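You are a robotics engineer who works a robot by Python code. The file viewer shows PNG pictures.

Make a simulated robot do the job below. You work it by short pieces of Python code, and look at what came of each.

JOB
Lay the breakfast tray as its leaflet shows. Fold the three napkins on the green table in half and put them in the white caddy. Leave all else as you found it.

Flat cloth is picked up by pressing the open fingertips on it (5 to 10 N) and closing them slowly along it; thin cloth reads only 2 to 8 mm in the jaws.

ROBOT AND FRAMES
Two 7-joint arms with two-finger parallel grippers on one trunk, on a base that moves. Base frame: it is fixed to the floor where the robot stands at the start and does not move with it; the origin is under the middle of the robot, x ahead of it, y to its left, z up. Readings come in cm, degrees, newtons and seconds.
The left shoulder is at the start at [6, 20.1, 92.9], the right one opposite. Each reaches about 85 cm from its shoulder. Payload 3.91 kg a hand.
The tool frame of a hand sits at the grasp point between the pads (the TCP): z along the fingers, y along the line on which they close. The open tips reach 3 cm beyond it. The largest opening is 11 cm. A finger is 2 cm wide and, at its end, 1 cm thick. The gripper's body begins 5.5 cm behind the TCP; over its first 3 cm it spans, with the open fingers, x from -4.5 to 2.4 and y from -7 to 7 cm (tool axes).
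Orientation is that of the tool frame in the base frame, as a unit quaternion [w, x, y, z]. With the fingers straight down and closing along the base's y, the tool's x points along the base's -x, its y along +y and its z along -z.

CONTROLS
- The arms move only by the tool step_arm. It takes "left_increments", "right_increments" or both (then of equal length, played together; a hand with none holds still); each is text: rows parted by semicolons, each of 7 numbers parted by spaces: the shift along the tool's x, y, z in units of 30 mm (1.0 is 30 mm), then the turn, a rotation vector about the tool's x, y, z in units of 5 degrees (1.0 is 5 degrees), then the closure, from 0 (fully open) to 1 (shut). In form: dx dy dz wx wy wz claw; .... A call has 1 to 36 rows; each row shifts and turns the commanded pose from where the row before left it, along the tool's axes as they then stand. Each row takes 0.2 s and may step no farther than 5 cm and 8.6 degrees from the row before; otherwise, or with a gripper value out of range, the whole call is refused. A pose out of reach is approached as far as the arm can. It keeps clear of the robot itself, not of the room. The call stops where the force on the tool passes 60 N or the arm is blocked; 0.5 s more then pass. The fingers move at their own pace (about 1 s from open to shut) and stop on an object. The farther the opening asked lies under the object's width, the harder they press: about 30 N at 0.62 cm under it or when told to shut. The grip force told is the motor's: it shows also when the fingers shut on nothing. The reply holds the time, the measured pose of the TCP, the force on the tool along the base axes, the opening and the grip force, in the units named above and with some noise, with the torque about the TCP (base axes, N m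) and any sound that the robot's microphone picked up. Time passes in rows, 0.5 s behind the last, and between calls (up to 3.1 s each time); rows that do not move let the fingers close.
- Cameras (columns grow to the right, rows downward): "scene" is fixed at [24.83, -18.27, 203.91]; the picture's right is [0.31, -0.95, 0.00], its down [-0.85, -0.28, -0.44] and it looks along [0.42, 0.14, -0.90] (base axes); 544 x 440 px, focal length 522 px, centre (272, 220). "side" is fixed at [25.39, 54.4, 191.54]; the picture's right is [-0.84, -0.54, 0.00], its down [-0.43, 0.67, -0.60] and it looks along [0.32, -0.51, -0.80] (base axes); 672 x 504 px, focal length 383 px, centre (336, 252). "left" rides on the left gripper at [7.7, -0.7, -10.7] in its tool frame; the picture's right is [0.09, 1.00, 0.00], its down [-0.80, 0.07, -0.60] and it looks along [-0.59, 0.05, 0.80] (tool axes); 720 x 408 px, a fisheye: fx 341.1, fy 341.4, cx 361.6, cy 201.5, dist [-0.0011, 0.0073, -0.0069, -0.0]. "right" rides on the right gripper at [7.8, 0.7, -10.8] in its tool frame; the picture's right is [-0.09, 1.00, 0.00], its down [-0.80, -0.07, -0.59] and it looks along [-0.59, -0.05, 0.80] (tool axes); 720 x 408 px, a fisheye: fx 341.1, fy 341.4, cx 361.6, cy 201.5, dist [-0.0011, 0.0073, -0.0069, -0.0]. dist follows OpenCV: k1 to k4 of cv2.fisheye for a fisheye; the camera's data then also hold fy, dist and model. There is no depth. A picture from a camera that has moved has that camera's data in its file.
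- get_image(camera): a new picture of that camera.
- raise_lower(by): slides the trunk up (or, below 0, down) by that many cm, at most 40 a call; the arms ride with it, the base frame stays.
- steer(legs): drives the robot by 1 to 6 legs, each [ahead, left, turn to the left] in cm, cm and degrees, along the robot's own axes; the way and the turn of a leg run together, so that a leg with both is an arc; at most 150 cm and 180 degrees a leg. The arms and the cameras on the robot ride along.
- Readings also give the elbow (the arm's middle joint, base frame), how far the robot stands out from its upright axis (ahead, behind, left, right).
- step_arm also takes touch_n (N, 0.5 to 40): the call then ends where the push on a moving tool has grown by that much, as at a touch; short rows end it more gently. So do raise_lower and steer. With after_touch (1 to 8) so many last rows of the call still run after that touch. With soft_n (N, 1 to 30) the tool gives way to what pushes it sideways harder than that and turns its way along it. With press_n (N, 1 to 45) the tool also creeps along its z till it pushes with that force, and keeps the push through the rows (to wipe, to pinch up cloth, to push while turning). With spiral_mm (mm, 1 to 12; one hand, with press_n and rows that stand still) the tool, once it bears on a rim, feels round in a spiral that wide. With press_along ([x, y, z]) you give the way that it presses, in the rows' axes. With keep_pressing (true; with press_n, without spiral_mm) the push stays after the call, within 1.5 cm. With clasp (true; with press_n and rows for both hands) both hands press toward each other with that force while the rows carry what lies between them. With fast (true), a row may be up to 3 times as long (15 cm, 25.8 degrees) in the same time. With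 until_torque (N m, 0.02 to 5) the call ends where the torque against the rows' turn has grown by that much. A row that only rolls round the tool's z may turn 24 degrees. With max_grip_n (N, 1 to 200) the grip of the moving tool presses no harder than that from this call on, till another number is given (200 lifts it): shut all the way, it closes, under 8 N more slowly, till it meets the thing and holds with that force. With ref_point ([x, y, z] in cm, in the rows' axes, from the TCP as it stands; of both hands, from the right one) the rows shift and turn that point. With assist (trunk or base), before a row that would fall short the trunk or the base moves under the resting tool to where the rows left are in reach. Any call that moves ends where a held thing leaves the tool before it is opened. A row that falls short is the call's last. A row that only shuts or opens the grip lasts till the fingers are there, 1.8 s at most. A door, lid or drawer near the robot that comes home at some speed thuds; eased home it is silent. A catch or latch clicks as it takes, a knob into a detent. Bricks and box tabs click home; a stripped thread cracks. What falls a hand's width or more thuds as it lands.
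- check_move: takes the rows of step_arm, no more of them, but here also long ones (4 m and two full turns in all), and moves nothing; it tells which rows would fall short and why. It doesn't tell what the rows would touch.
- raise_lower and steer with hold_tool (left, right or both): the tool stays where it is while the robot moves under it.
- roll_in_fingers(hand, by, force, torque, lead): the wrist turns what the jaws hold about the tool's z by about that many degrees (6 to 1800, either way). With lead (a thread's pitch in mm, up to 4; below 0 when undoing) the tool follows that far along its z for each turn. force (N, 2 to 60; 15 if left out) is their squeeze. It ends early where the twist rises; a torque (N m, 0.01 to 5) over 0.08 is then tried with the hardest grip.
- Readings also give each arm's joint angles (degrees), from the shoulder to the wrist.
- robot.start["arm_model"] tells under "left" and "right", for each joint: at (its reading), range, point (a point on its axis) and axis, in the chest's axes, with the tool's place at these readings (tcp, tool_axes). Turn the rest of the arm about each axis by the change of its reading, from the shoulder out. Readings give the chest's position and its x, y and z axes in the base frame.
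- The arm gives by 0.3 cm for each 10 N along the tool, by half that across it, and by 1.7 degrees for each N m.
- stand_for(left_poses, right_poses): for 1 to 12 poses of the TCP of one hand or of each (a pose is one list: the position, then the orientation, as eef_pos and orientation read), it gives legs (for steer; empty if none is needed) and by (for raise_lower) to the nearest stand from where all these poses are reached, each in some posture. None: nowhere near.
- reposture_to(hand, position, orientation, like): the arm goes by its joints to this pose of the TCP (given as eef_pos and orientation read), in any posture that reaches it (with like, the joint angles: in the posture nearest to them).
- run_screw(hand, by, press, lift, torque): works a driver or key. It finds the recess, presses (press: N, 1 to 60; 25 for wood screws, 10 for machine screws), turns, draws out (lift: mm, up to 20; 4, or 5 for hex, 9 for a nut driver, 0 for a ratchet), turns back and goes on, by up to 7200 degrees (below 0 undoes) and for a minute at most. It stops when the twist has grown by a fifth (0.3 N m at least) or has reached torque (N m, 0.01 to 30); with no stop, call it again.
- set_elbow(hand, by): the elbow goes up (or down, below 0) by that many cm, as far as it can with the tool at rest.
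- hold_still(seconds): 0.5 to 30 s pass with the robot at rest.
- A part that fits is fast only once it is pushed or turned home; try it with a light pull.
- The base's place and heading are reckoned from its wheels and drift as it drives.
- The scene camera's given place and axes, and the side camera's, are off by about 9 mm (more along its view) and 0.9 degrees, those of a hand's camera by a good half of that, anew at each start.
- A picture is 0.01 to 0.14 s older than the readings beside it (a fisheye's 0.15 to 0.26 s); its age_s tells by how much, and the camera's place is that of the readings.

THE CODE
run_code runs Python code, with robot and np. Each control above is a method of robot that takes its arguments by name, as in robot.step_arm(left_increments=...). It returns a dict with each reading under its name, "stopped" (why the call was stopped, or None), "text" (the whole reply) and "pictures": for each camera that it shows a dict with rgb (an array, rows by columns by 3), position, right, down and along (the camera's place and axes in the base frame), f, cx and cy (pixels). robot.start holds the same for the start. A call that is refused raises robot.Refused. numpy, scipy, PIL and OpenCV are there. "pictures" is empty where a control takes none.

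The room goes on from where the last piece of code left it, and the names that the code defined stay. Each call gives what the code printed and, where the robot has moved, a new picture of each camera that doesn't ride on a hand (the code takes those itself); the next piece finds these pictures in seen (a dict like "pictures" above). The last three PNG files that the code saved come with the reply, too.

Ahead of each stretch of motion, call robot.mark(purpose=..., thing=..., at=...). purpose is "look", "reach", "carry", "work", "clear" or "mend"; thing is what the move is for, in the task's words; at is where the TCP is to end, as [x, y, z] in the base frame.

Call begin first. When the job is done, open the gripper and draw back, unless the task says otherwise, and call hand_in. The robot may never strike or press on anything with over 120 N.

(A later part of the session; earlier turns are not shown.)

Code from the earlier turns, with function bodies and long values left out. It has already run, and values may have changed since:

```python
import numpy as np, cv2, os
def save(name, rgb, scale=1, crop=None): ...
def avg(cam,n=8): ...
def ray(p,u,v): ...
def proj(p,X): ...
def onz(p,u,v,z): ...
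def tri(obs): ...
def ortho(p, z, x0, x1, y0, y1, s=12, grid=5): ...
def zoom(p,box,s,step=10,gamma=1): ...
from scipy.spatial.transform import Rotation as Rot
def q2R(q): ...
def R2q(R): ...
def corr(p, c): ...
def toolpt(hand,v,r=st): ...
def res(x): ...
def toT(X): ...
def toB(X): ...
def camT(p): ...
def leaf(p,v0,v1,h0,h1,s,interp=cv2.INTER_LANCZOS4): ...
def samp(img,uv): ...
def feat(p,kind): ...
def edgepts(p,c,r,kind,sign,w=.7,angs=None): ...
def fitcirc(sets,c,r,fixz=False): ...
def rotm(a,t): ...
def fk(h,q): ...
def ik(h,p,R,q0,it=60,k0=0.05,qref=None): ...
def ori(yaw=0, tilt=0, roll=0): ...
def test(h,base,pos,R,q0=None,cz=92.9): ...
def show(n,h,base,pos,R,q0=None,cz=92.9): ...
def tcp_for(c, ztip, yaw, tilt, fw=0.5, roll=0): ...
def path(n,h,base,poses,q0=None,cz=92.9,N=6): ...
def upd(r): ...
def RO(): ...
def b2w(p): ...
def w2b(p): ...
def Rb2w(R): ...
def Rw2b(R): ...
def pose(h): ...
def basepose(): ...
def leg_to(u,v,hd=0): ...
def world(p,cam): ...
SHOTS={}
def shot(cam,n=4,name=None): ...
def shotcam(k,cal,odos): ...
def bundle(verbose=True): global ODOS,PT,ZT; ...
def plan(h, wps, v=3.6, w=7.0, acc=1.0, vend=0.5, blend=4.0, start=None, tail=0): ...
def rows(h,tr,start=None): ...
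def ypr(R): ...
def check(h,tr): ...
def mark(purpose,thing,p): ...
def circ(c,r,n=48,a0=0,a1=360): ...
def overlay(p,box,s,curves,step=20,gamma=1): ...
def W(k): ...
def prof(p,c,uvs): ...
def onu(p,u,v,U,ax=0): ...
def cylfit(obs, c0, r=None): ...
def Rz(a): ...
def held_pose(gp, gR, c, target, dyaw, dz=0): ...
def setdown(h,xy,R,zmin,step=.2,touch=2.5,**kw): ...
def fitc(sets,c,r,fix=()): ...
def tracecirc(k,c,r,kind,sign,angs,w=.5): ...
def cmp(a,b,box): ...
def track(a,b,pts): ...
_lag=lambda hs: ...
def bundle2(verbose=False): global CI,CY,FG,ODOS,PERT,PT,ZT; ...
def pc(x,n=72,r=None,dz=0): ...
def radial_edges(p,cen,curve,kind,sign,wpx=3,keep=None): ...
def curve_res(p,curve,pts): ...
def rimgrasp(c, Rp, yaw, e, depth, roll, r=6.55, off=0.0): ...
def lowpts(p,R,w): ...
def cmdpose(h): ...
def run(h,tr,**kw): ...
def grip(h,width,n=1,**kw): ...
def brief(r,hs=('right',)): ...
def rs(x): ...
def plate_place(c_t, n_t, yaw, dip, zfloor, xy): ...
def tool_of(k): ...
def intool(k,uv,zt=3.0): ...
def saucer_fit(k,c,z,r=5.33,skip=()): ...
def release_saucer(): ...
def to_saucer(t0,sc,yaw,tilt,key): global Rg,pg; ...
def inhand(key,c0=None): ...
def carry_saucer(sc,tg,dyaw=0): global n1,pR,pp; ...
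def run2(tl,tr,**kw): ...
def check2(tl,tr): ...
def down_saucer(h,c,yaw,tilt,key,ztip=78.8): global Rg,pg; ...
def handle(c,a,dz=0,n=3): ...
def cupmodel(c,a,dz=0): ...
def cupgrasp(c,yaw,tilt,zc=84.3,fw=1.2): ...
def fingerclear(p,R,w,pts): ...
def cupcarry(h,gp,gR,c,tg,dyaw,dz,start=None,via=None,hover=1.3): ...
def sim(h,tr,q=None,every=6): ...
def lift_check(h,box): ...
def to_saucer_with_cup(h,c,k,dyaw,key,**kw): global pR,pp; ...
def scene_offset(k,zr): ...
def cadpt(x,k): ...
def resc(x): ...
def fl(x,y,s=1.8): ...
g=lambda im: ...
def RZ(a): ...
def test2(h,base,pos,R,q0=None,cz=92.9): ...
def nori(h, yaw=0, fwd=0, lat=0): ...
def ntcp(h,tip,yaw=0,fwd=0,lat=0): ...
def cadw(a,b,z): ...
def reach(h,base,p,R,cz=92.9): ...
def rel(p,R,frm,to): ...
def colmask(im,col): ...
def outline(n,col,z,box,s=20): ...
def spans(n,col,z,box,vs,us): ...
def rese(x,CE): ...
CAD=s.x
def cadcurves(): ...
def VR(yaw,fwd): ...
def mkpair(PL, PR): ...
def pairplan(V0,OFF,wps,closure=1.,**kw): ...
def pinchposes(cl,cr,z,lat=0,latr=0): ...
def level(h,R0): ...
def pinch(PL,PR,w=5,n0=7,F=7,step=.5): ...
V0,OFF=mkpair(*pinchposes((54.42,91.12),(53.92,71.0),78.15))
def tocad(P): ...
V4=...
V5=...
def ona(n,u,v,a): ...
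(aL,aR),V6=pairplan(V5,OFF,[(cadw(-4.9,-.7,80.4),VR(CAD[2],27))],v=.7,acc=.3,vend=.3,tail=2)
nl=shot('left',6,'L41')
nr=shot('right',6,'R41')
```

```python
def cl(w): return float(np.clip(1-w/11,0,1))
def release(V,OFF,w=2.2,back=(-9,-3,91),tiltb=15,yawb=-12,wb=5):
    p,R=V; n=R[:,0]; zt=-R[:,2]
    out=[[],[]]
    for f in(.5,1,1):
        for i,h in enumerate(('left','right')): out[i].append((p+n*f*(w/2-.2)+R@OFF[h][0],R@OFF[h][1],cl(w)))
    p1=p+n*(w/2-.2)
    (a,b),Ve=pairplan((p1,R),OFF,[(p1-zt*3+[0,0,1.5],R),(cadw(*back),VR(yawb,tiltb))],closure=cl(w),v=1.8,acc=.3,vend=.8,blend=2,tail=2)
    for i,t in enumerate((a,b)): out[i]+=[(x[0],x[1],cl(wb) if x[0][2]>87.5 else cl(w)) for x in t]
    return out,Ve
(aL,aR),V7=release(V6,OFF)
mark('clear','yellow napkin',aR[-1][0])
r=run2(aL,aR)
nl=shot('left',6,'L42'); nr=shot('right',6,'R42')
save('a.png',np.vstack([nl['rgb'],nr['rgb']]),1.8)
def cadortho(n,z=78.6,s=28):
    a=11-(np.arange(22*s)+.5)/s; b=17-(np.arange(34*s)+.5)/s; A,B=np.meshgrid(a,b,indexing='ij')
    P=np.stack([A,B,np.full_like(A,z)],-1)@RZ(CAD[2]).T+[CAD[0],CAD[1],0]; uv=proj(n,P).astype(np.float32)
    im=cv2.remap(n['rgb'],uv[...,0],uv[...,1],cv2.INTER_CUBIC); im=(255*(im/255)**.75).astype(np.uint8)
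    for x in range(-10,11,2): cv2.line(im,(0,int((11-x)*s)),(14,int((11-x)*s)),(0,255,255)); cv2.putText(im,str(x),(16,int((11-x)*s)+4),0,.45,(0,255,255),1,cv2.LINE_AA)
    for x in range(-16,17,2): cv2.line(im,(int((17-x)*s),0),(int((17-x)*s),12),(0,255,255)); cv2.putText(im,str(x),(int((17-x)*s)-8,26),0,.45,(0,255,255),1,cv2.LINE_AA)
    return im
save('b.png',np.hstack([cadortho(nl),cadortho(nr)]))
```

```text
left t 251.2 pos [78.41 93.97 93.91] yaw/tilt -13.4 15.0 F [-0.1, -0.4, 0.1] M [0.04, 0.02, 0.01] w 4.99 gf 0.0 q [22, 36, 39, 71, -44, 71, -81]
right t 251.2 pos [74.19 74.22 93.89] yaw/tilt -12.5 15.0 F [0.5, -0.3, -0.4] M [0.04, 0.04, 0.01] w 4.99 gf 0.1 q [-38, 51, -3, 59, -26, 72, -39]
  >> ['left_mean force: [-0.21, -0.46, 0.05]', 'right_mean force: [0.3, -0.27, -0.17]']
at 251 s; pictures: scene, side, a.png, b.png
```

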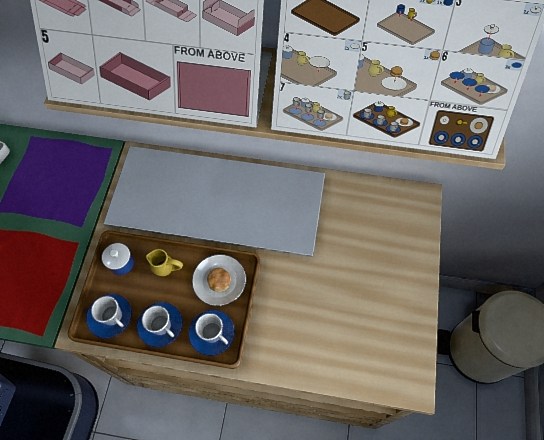

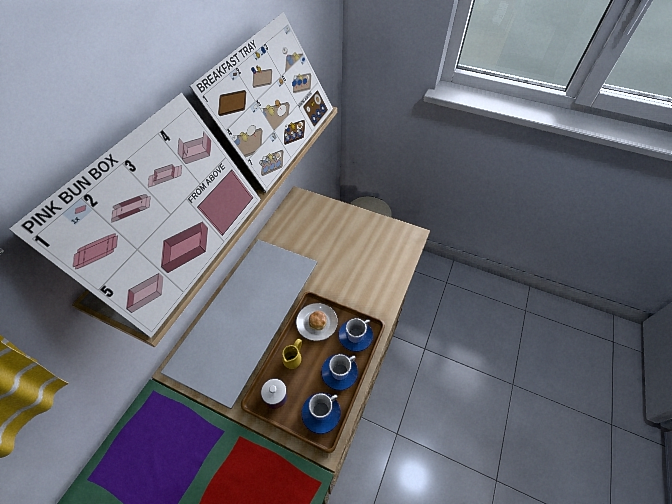

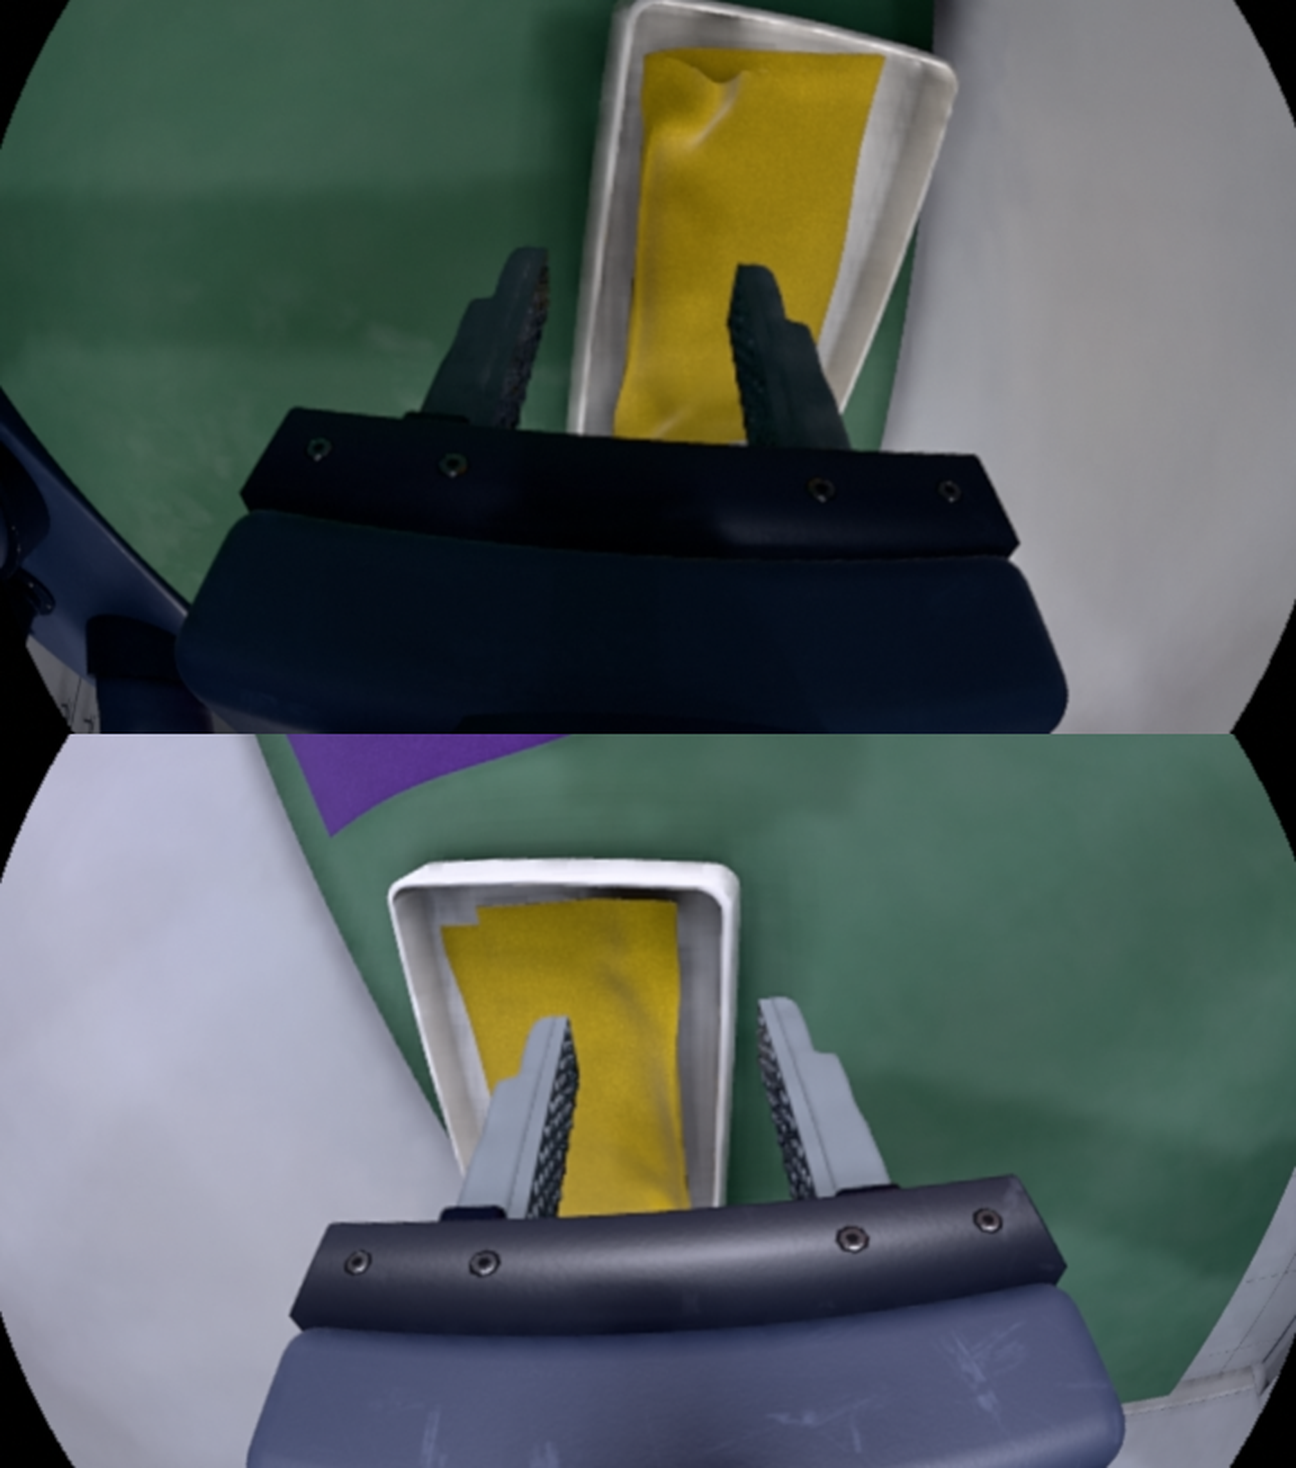

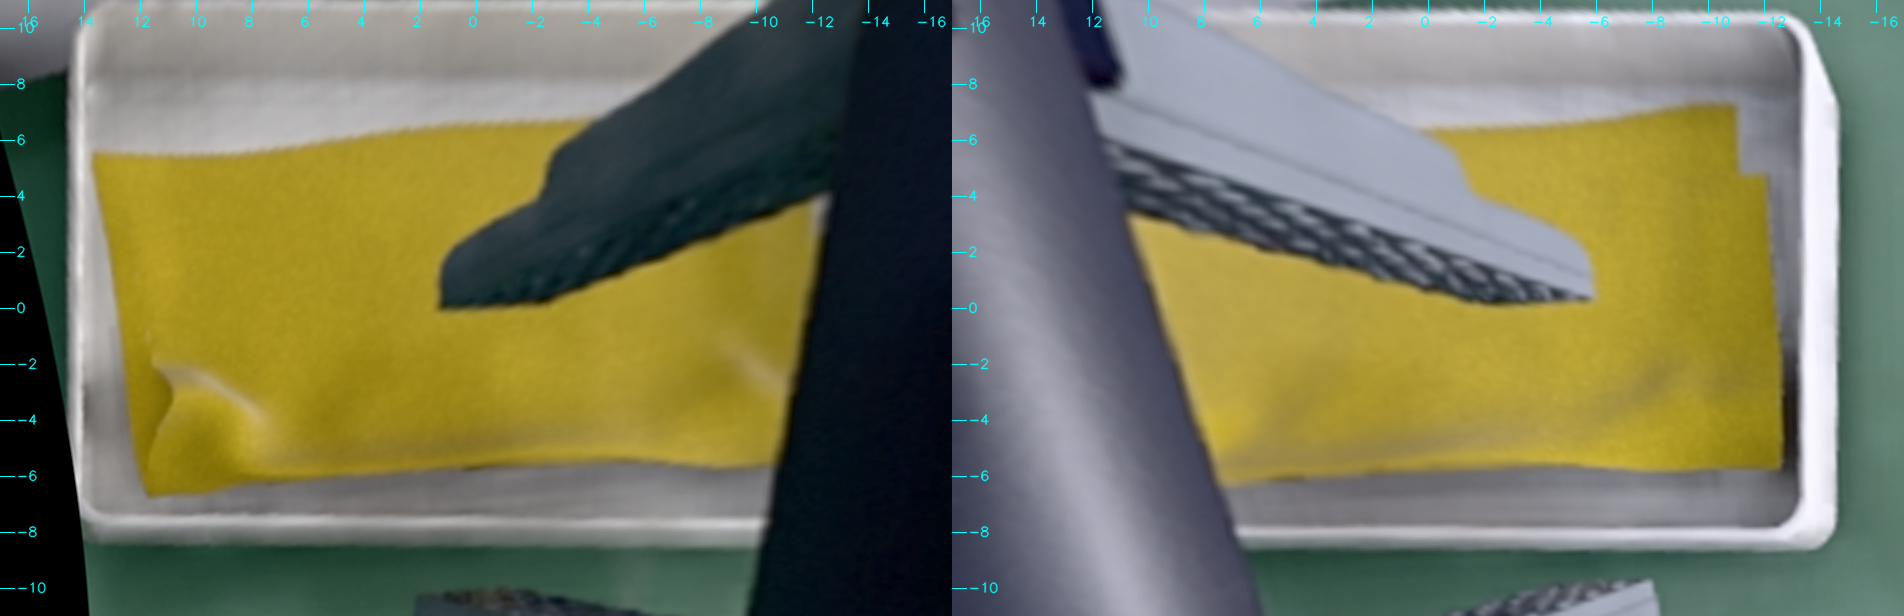

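```python
def enh(im,k=5):
    f=im.astype(np.float32); g=cv2.GaussianBlur(f,(0,0),2); b=cv2.GaussianBlur(f,(0,0),25)
    return np.clip(128+k*(g-b).mean(2,keepdims=True)*np.ones(3),0,255).astype(np.uint8)
nl=shot('left',24); nr=shot('right',24)
l41=world(SHOTS['L41'],'left'); r41=world(SHOTS['R41'],'right')
save('a.png',np.vstack([np.hstack([enh(cadortho(nl),12),enh(cadortho(nr),12)]),np.hstack([enh(cadortho(l41),12),enh(cadortho(r41),12)])]))
print([tocad(onz(l41,*uv,78.5)).round(1) for uv in[(487,72),(461,82)]],[tocad(onz(r41,*uv,78.5)).round(1) for uv in[(228,128),(250,117)]])
```

```text
[array([ 5.2, 13.3, 78.5]), array([ 3. , 12.6, 78.5])] [array([  7.4, -11. ,  78.5]), array([  4.7, -12. ,  78.5])]
at 251 s; pictures: a.png
```

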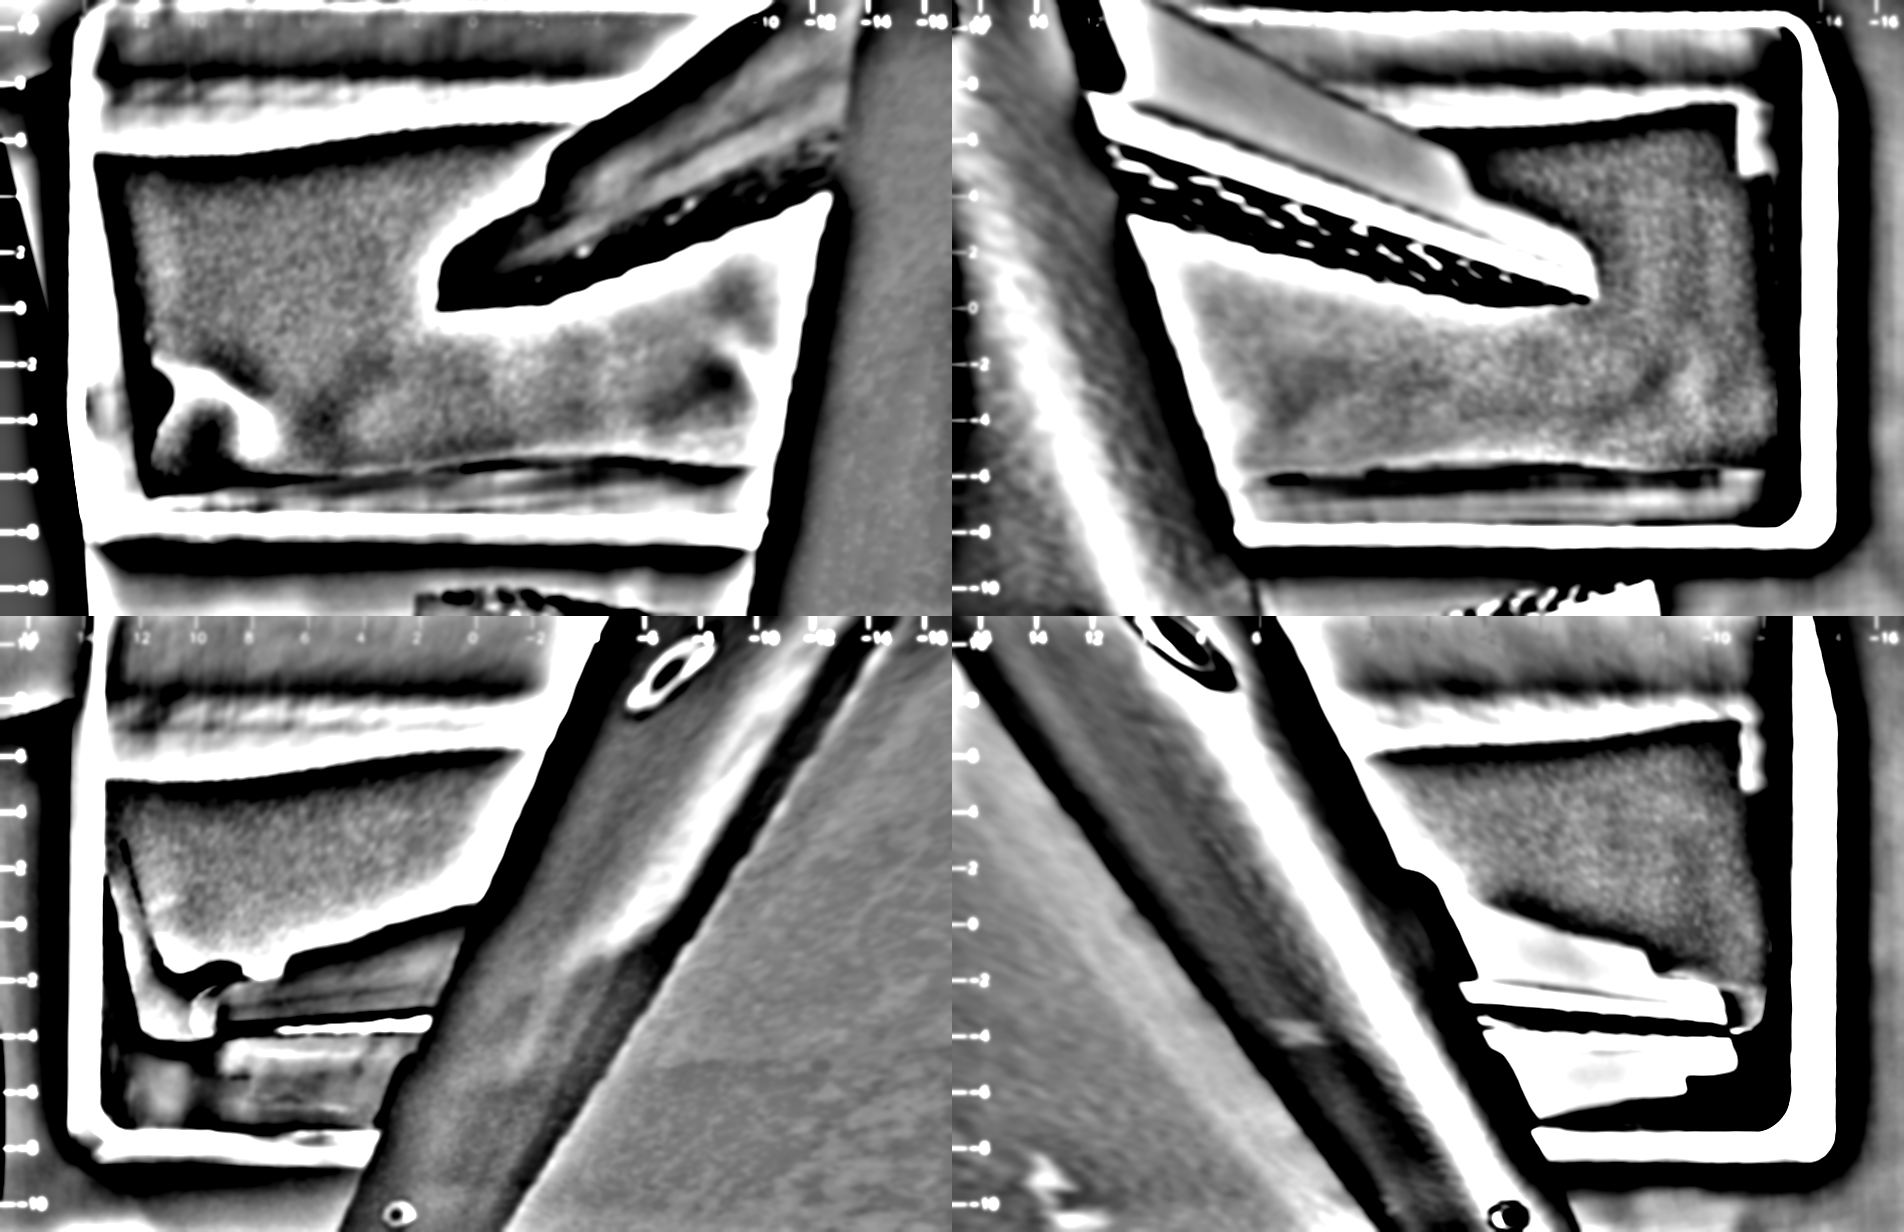

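```python
SL=ntcp('left',cadw(2.3,10,79.7),CAD[2],30); SR=ntcp('right',cadw(3.6,-10,79.7),CAD[2],30)
tL=plan('left',[(SL[0]+[-1,0,4],SL[1],0),(SL[0],SL[1],0)],v=2,acc=.5,vend=.3,tail=2); tR=plan('right',[(SR[0]+[-1,0,4],SR[1],0),(SR[0],SR[1],0)],v=2,acc=.5,vend=.3,tail=2)
if check2(tL,tR):
    mark('reach','yellow napkin',SR[0])
    r=run2(tL,tR)
    nl=shot('left',6,'L43'); nr=shot('right',6,'R43')
    save('a.png',np.vstack([overlay(nl,(140,0,540,260),3.5,cadcurves(),50,.7),overlay(nr,(200,0,600,260),3.5,cadcurves(),50,.7)]))
```

```text
15 rows: every row is in reach
left t 254.3 pos [89.96 93.86 82.27] yaw/tilt -15.1 29.9 F [-0.2, -0.2, 0.1] M [0.0, 0.03, 0.0] w 0.0 gf 21.1 q [23, 55, 36, 61, -54, 47, -86]
right t 254.3 pos [85.93 74.25 82.29] yaw/tilt -15.4 29.7 F [0.5, -0.2, 0.0] M [0.03, 0.06, 0.03] w 0.0 gf 23.6 q [-34, 72, -10, 45, -34, 54, -34]
  >> ['left_mean force: [-0.35, -0.3, 0.08]', 'right_mean force: [0.58, -0.12, -0.23]']
at 254 s; pictures: scene, side, a.png
```

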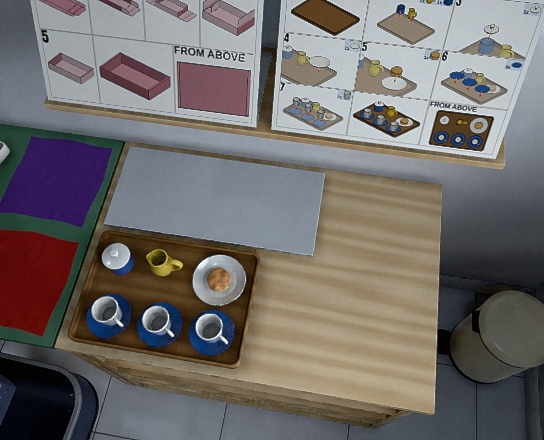

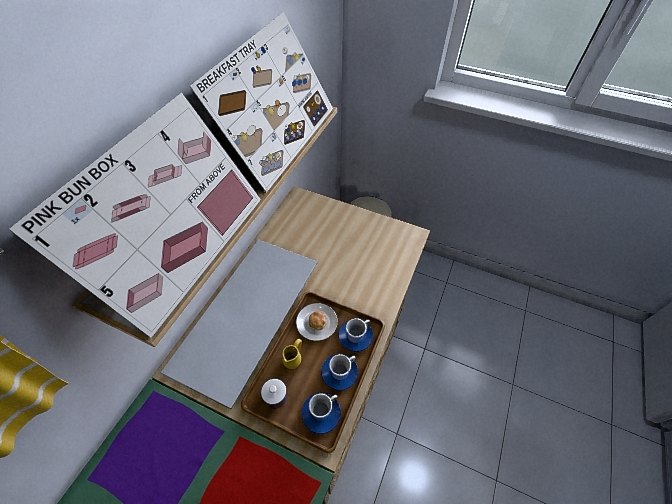

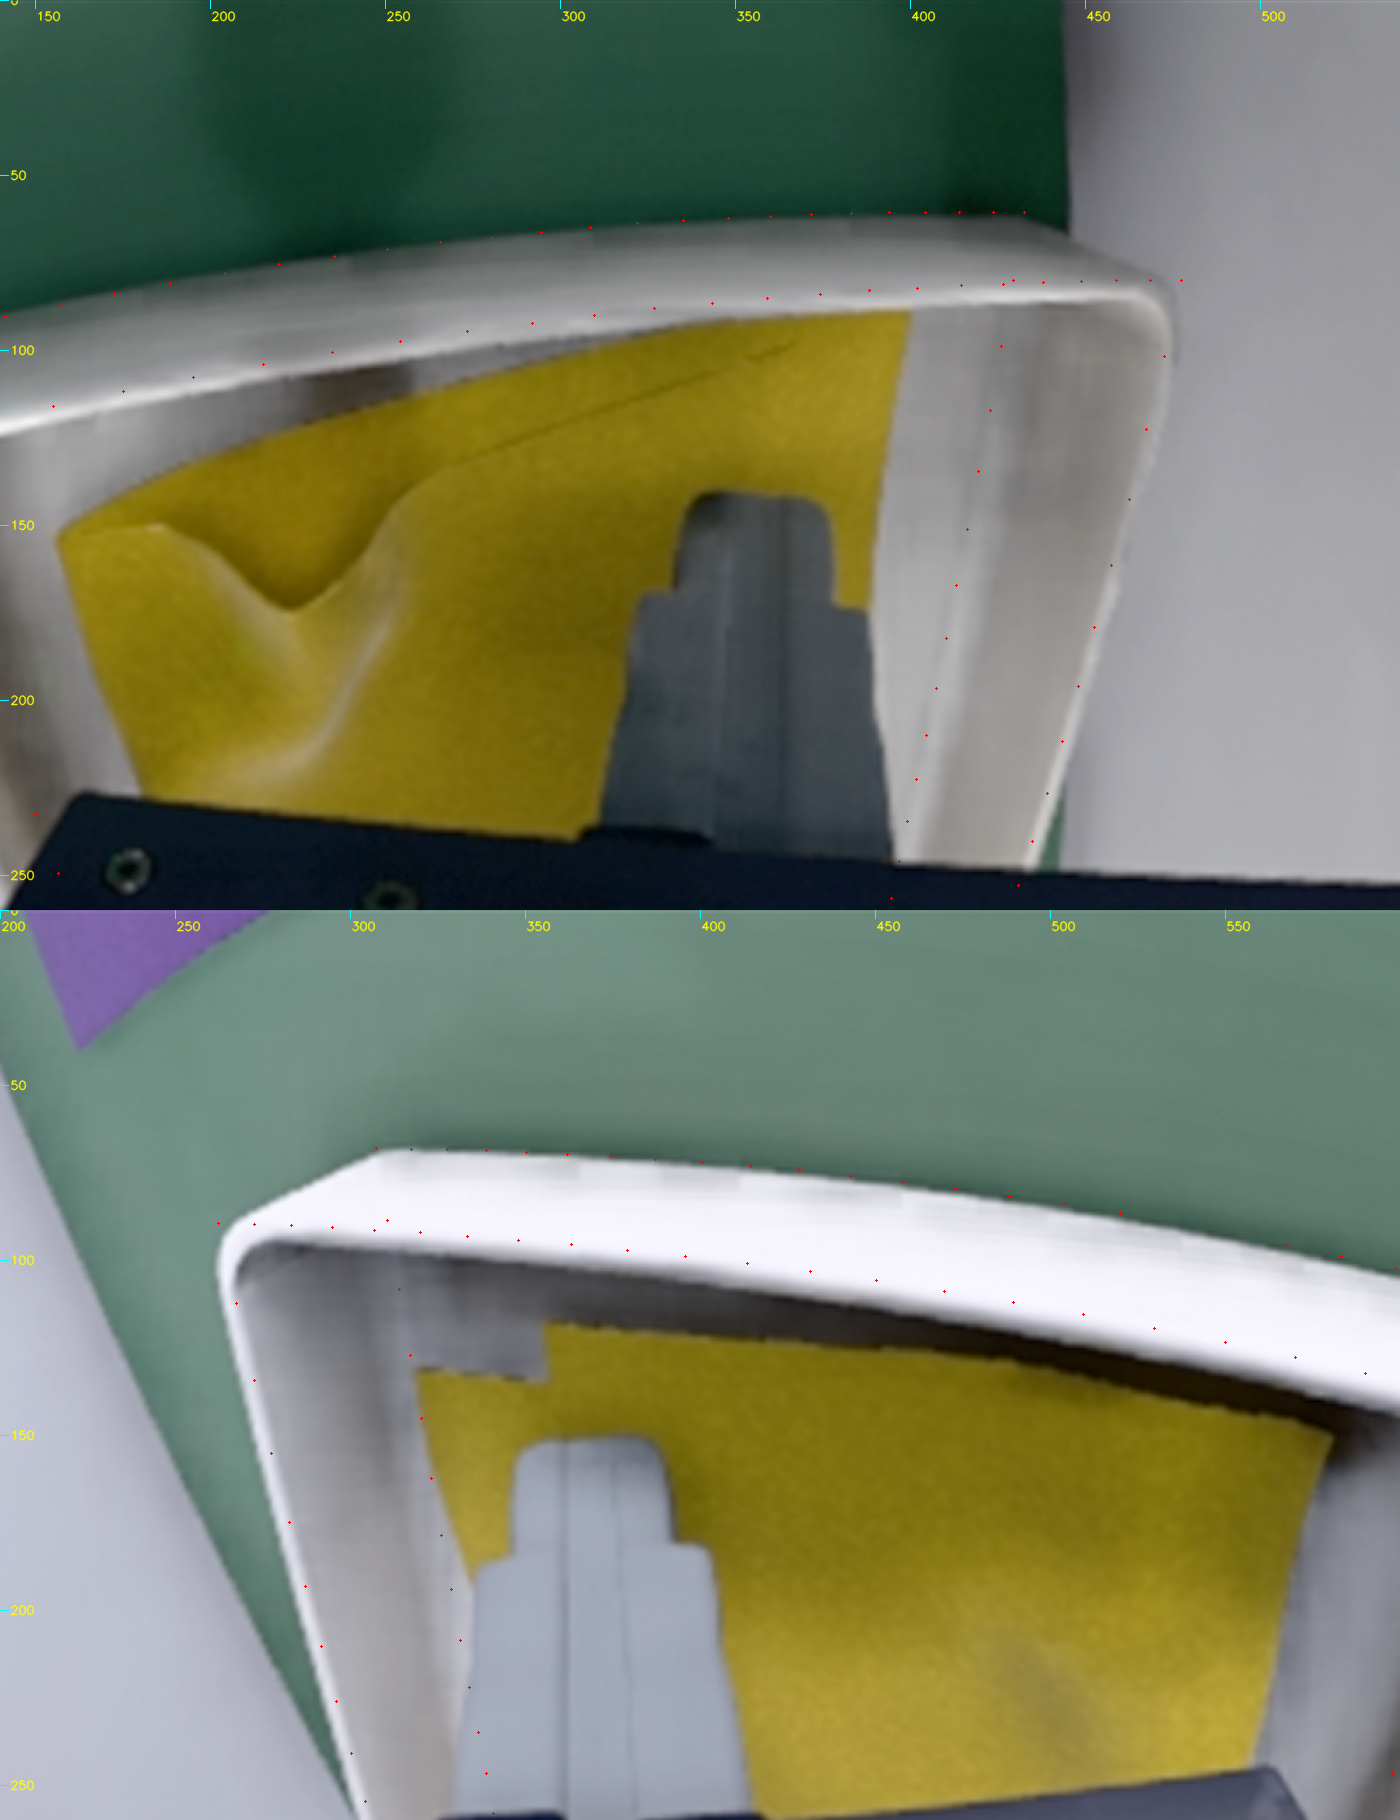

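```python
def stroke(dl,dr,n0=6,n=4,F=2):
    t=[]
    for h,d in(('left',dl),('right',dr)):
        p,R=pose(h); D=RZ(CAD[2])@np.array([*d,0.]); t.append([(p,R,1.)]*n0+[(p+D*(i+1)/n,R,1.) for i in range(n)])
    return run2(t[0],t[1],press_n=F)
mark('work','yellow napkin',SR[0]+RZ(CAD[2])@np.array([2.6,.7,-.6]))
r=stroke((1.2,.4),(1.2,.4))
for h in('left','right'): p,R=pose(h); print(h,tocad(p+3*R[:,2]).round(2))
nl=shot('left',6,'L44'); nr=shot('right',6,'R44')
save('a.png',np.vstack([overlay(nl,(120,0,520,260),3.5,cadcurves(),50,.7),overlay(nr,(220,0,620,260),3.5,cadcurves(),50,.7)]))
```

```text
left t 256.7 pos [91.62 93.87 81.68] yaw/tilt -15.1 29.9 F [-0.7, -0.2, 0.6] M [0.0, -0.02, 0.0] w 0.0 gf 21.7 q [21, 59, 36, 55, -53, 49, -88]
right t 256.7 pos [87.49 74.24 81.71] yaw/tilt -15.4 29.7 F [-0.4, -0.1, 1.5] M [-0.02, 0.02, 0.01] w 0.0 gf 23.7 q [-32, 75, -9, 38, -33, 57, -36]
left [ 3.95 10.46 79.08]
right [ 5.11 -9.58 79.1 ]
at 257 s; pictures: scene, side, a.png
```

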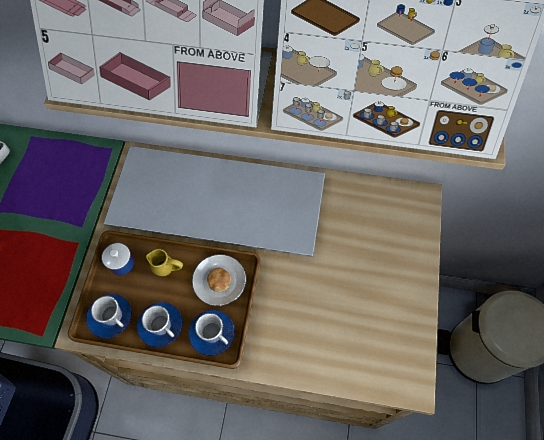

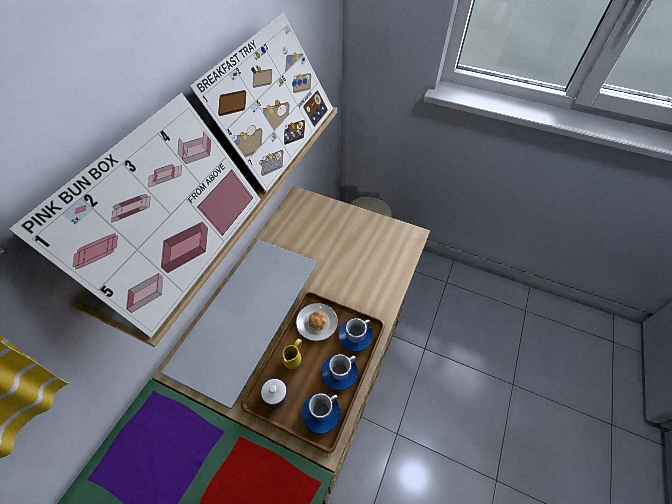

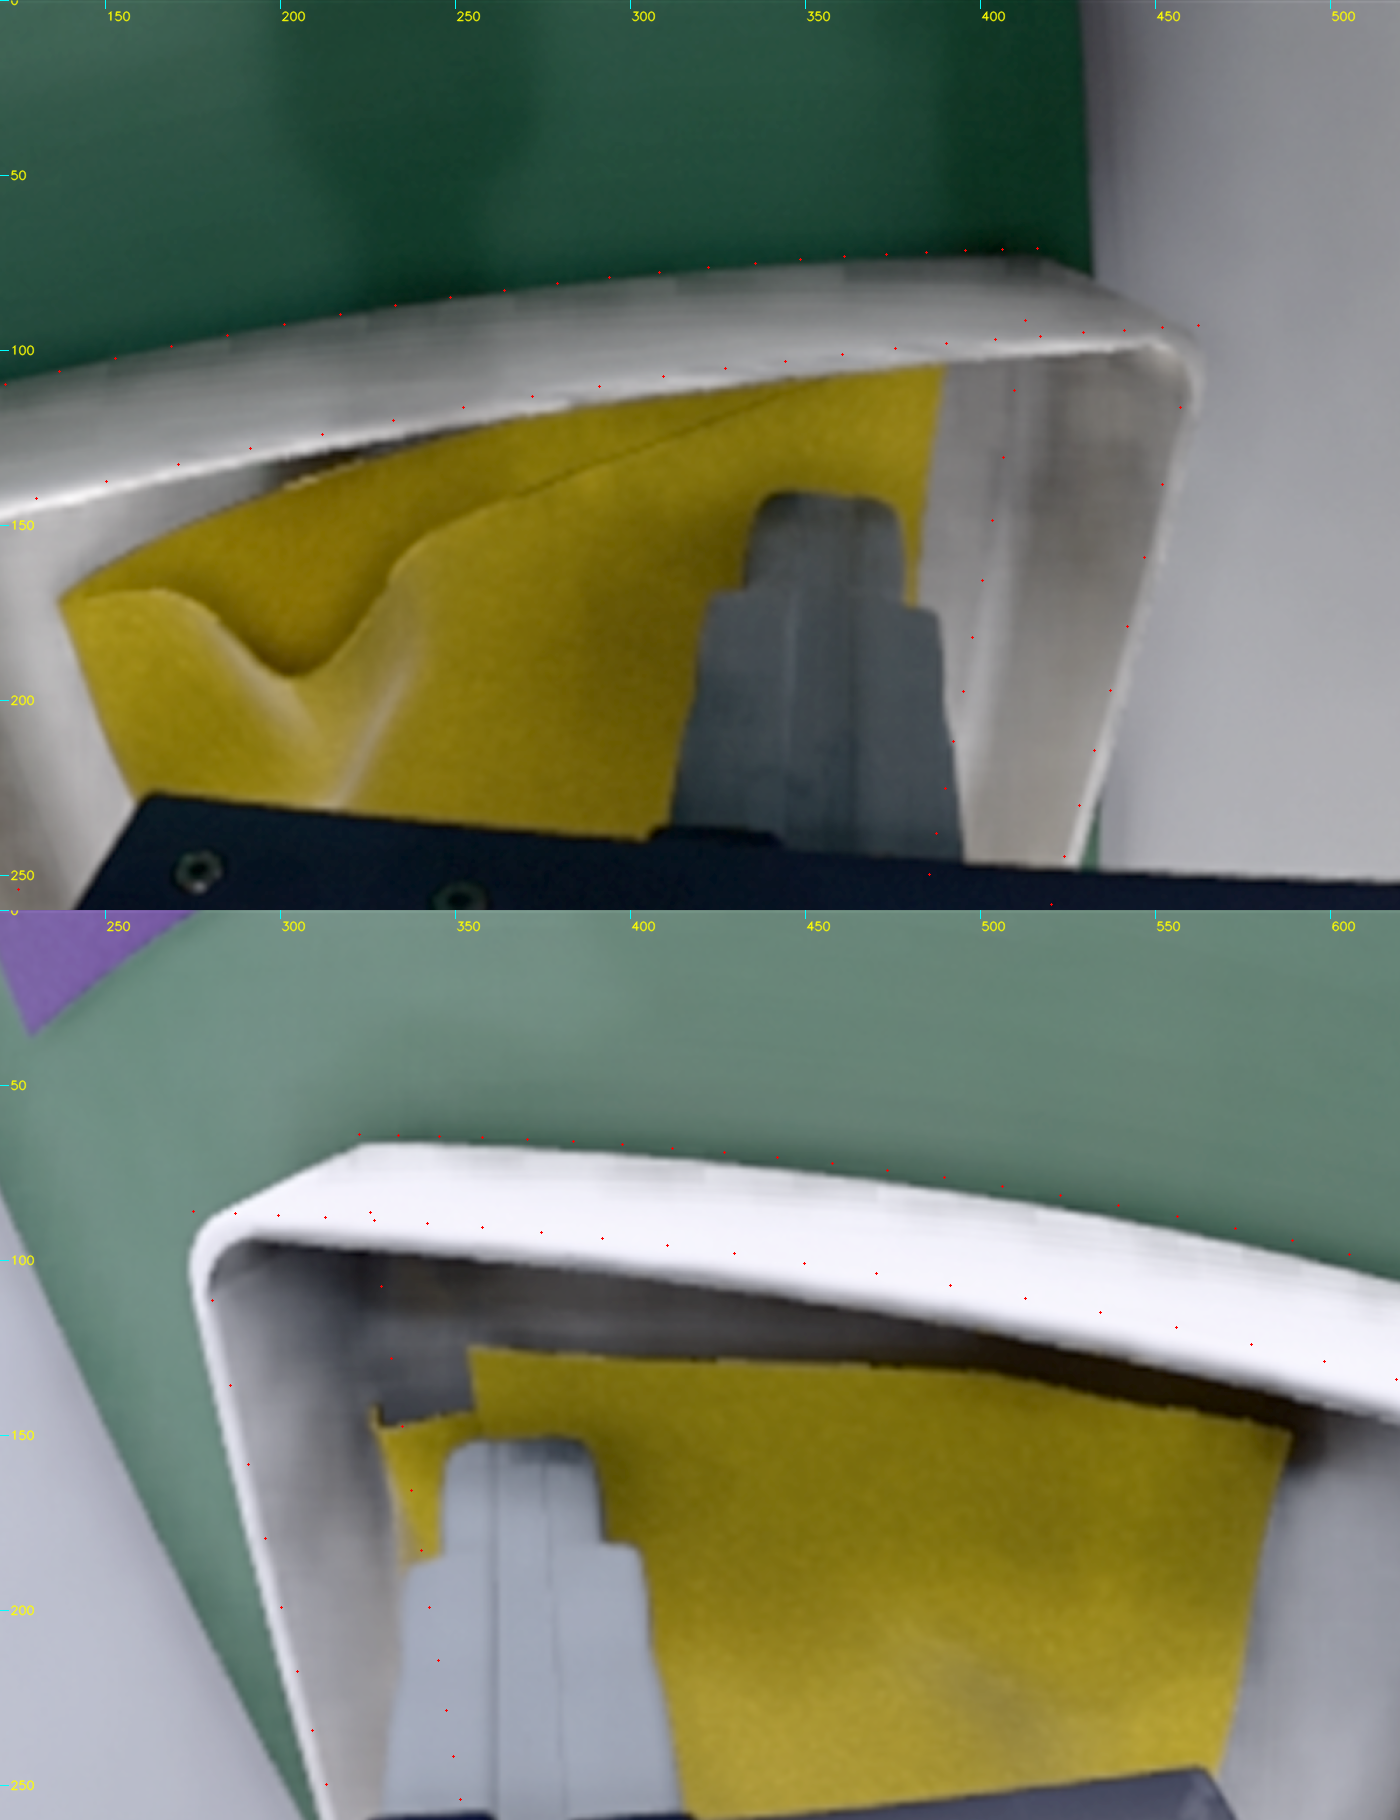

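```python
l43=world(SHOTS['L43'],'left'); r43=world(SHOTS['R43'],'right')
save('a.png',np.vstack([np.hstack([cadortho(l43,78.45),cadortho(r43,78.45)]),np.hstack([cadortho(nl,78.45),cadortho(nr,78.45)])]))
f=lambda n,l:[tocad(onz(n,*uv,78.45))[:2].round(2).tolist() for uv in l]
print('before L bottomhem,topcorner,fold',f(l43,[(400,90),(366,97.5),(156,154)]),' after',f(nl,[(390,105),(345,112),(137,172)]))
print('before R bottom,top,fold',f(r43,[(318.5,131),(355,118),(581,150)]),' after',f(nr,[(328.5,148),(353.5,124.5),(589.5,150)]))
save('b.png',zoom(nr,(300,100,420,200),10,20,.6))
```

```text
before L bottomhem,topcorner,fold [[5.57, 12.98], [3.5, 12.73], [-6.69, 11.74]]  after [[6.21, 12.87], [3.65, 12.78], [-6.02, 11.88]]
before R bottom,top,fold [[7.53, -10.99], [5.03, -12.06], [-5.72, -12.47]]  after [[8.06, -9.97], [6.29, -11.58], [-4.47, -12.42]]
at 257 s; pictures: a.png, b.png
```

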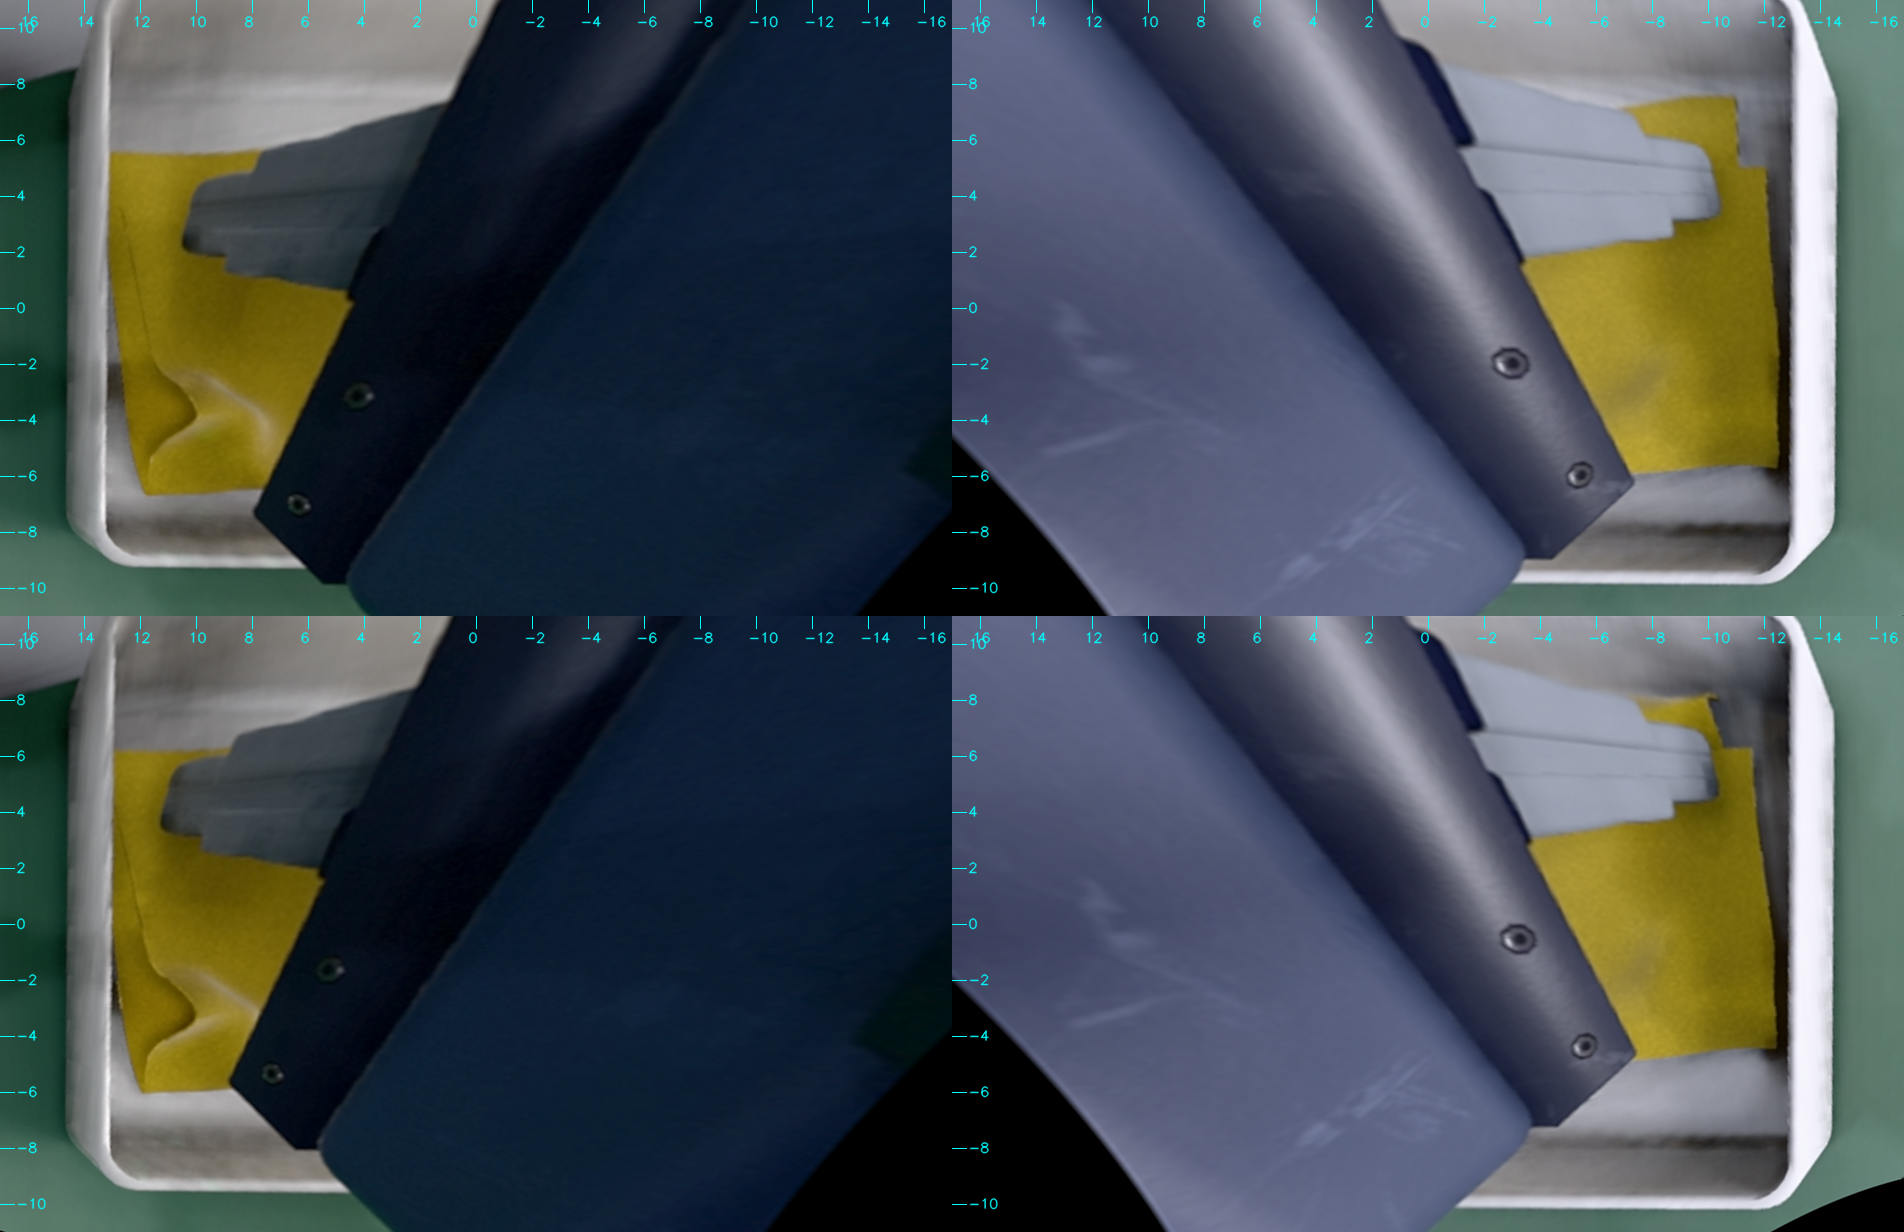

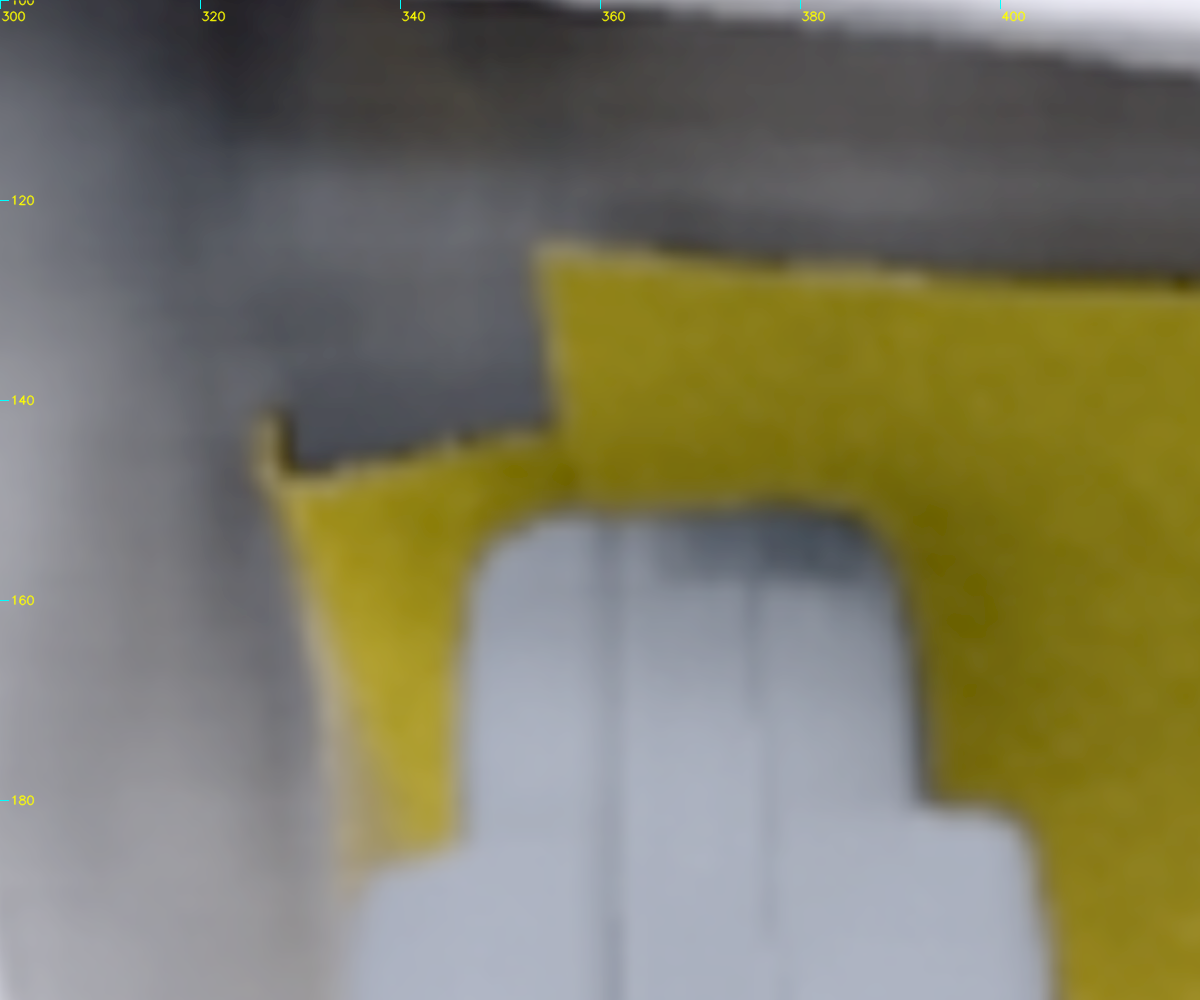

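```python
PL,PR=pinchposes((54.1,62.3),(53.7,42.1),78.8)
tt=[]
for h,P in(('left',PL),('right',PR)):
    p,R=pose(h); Rm=Rot.from_rotvec(.75*Rot.from_matrix(P[1]@R.T).as_rotvec()).as_matrix()@R
    tt.append(plan(h,[(p+[-1.5,.3,7],R),(P[0]+[3,3,8],Rm,5),(P[0],P[1],5)],v=3.2,acc=.6,vend=.3,blend=4,tail=2))
print([len(t) for t in tt],min(np.linalg.norm(a[0]-b[0]) for a,b in zip(*tt)))
if check2(*tt):
    mark('reach','red napkin',PR[0])
    r=run2(*tt)
    level('left',PL[1]); level('right',PR[1])
    nl=shot('left',4,'L45'); nr=shot('right',4,'R45')
    save('a.png',np.vstack([nl['rgb'],nr['rgb']]),1.6)
    spans(nl,'r',77.8,(38,70,36,68),[64.2,63.5,62.3],[54.1]); spans(nr,'r',77.8,(38,70,36,68),[40.6,41.3,42.1],[53.7])
```

```text
[27, 26] 20.064206063273204
27 rows: every row is in reach
left t 263.0 pos [54.05 62.35 81.75] yaw/tilt 40.1 0.2 F [0.2, -0.2, 0.1] M [0.02, 0.03, 0.01] w 5.06 gf 0.0 q [-19, 48, 34, 100, -45, 63, -12]
right t 263.0 pos [53.68 42.04 81.79] yaw/tilt -4.9 0.2 F [0.3, -0.2, 0.3] M [0.01, 0.03, 0.02] w 5.06 gf 0.1 q [-4, 15, -11, 118, -24, 47, -82]
  >> ['left_mean force: [-0.08, -0.43, -0.02]', 'right_mean force: [0.5, 0.04, 0.39]']
left tip [54.06 62.35 78.75] finger height diff deg 0.17
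right tip [53.69 42.04 78.79] finger height diff deg -0.16
  v 64.2 u 41.73..66.47 mid 54.10 len 24.75
  v 63.5 u 41.83..66.53 mid 54.18 len 24.70
  v 62.3 u 42.02..66.62 mid 54.33 len 24.60
  u 54.1 v 55.73..64.72
  v 40.6 u 41.08..66.17 mid 53.62 len 25.10
  v 41.3 u 41.12..66.17 mid 53.65 len 25.05
  v 42.1 u 41.27..66.12 mid 53.70 len 24.85
  u 53.7 v 39.58..49.77
at 263 s; pictures: scene, side, a.png
```

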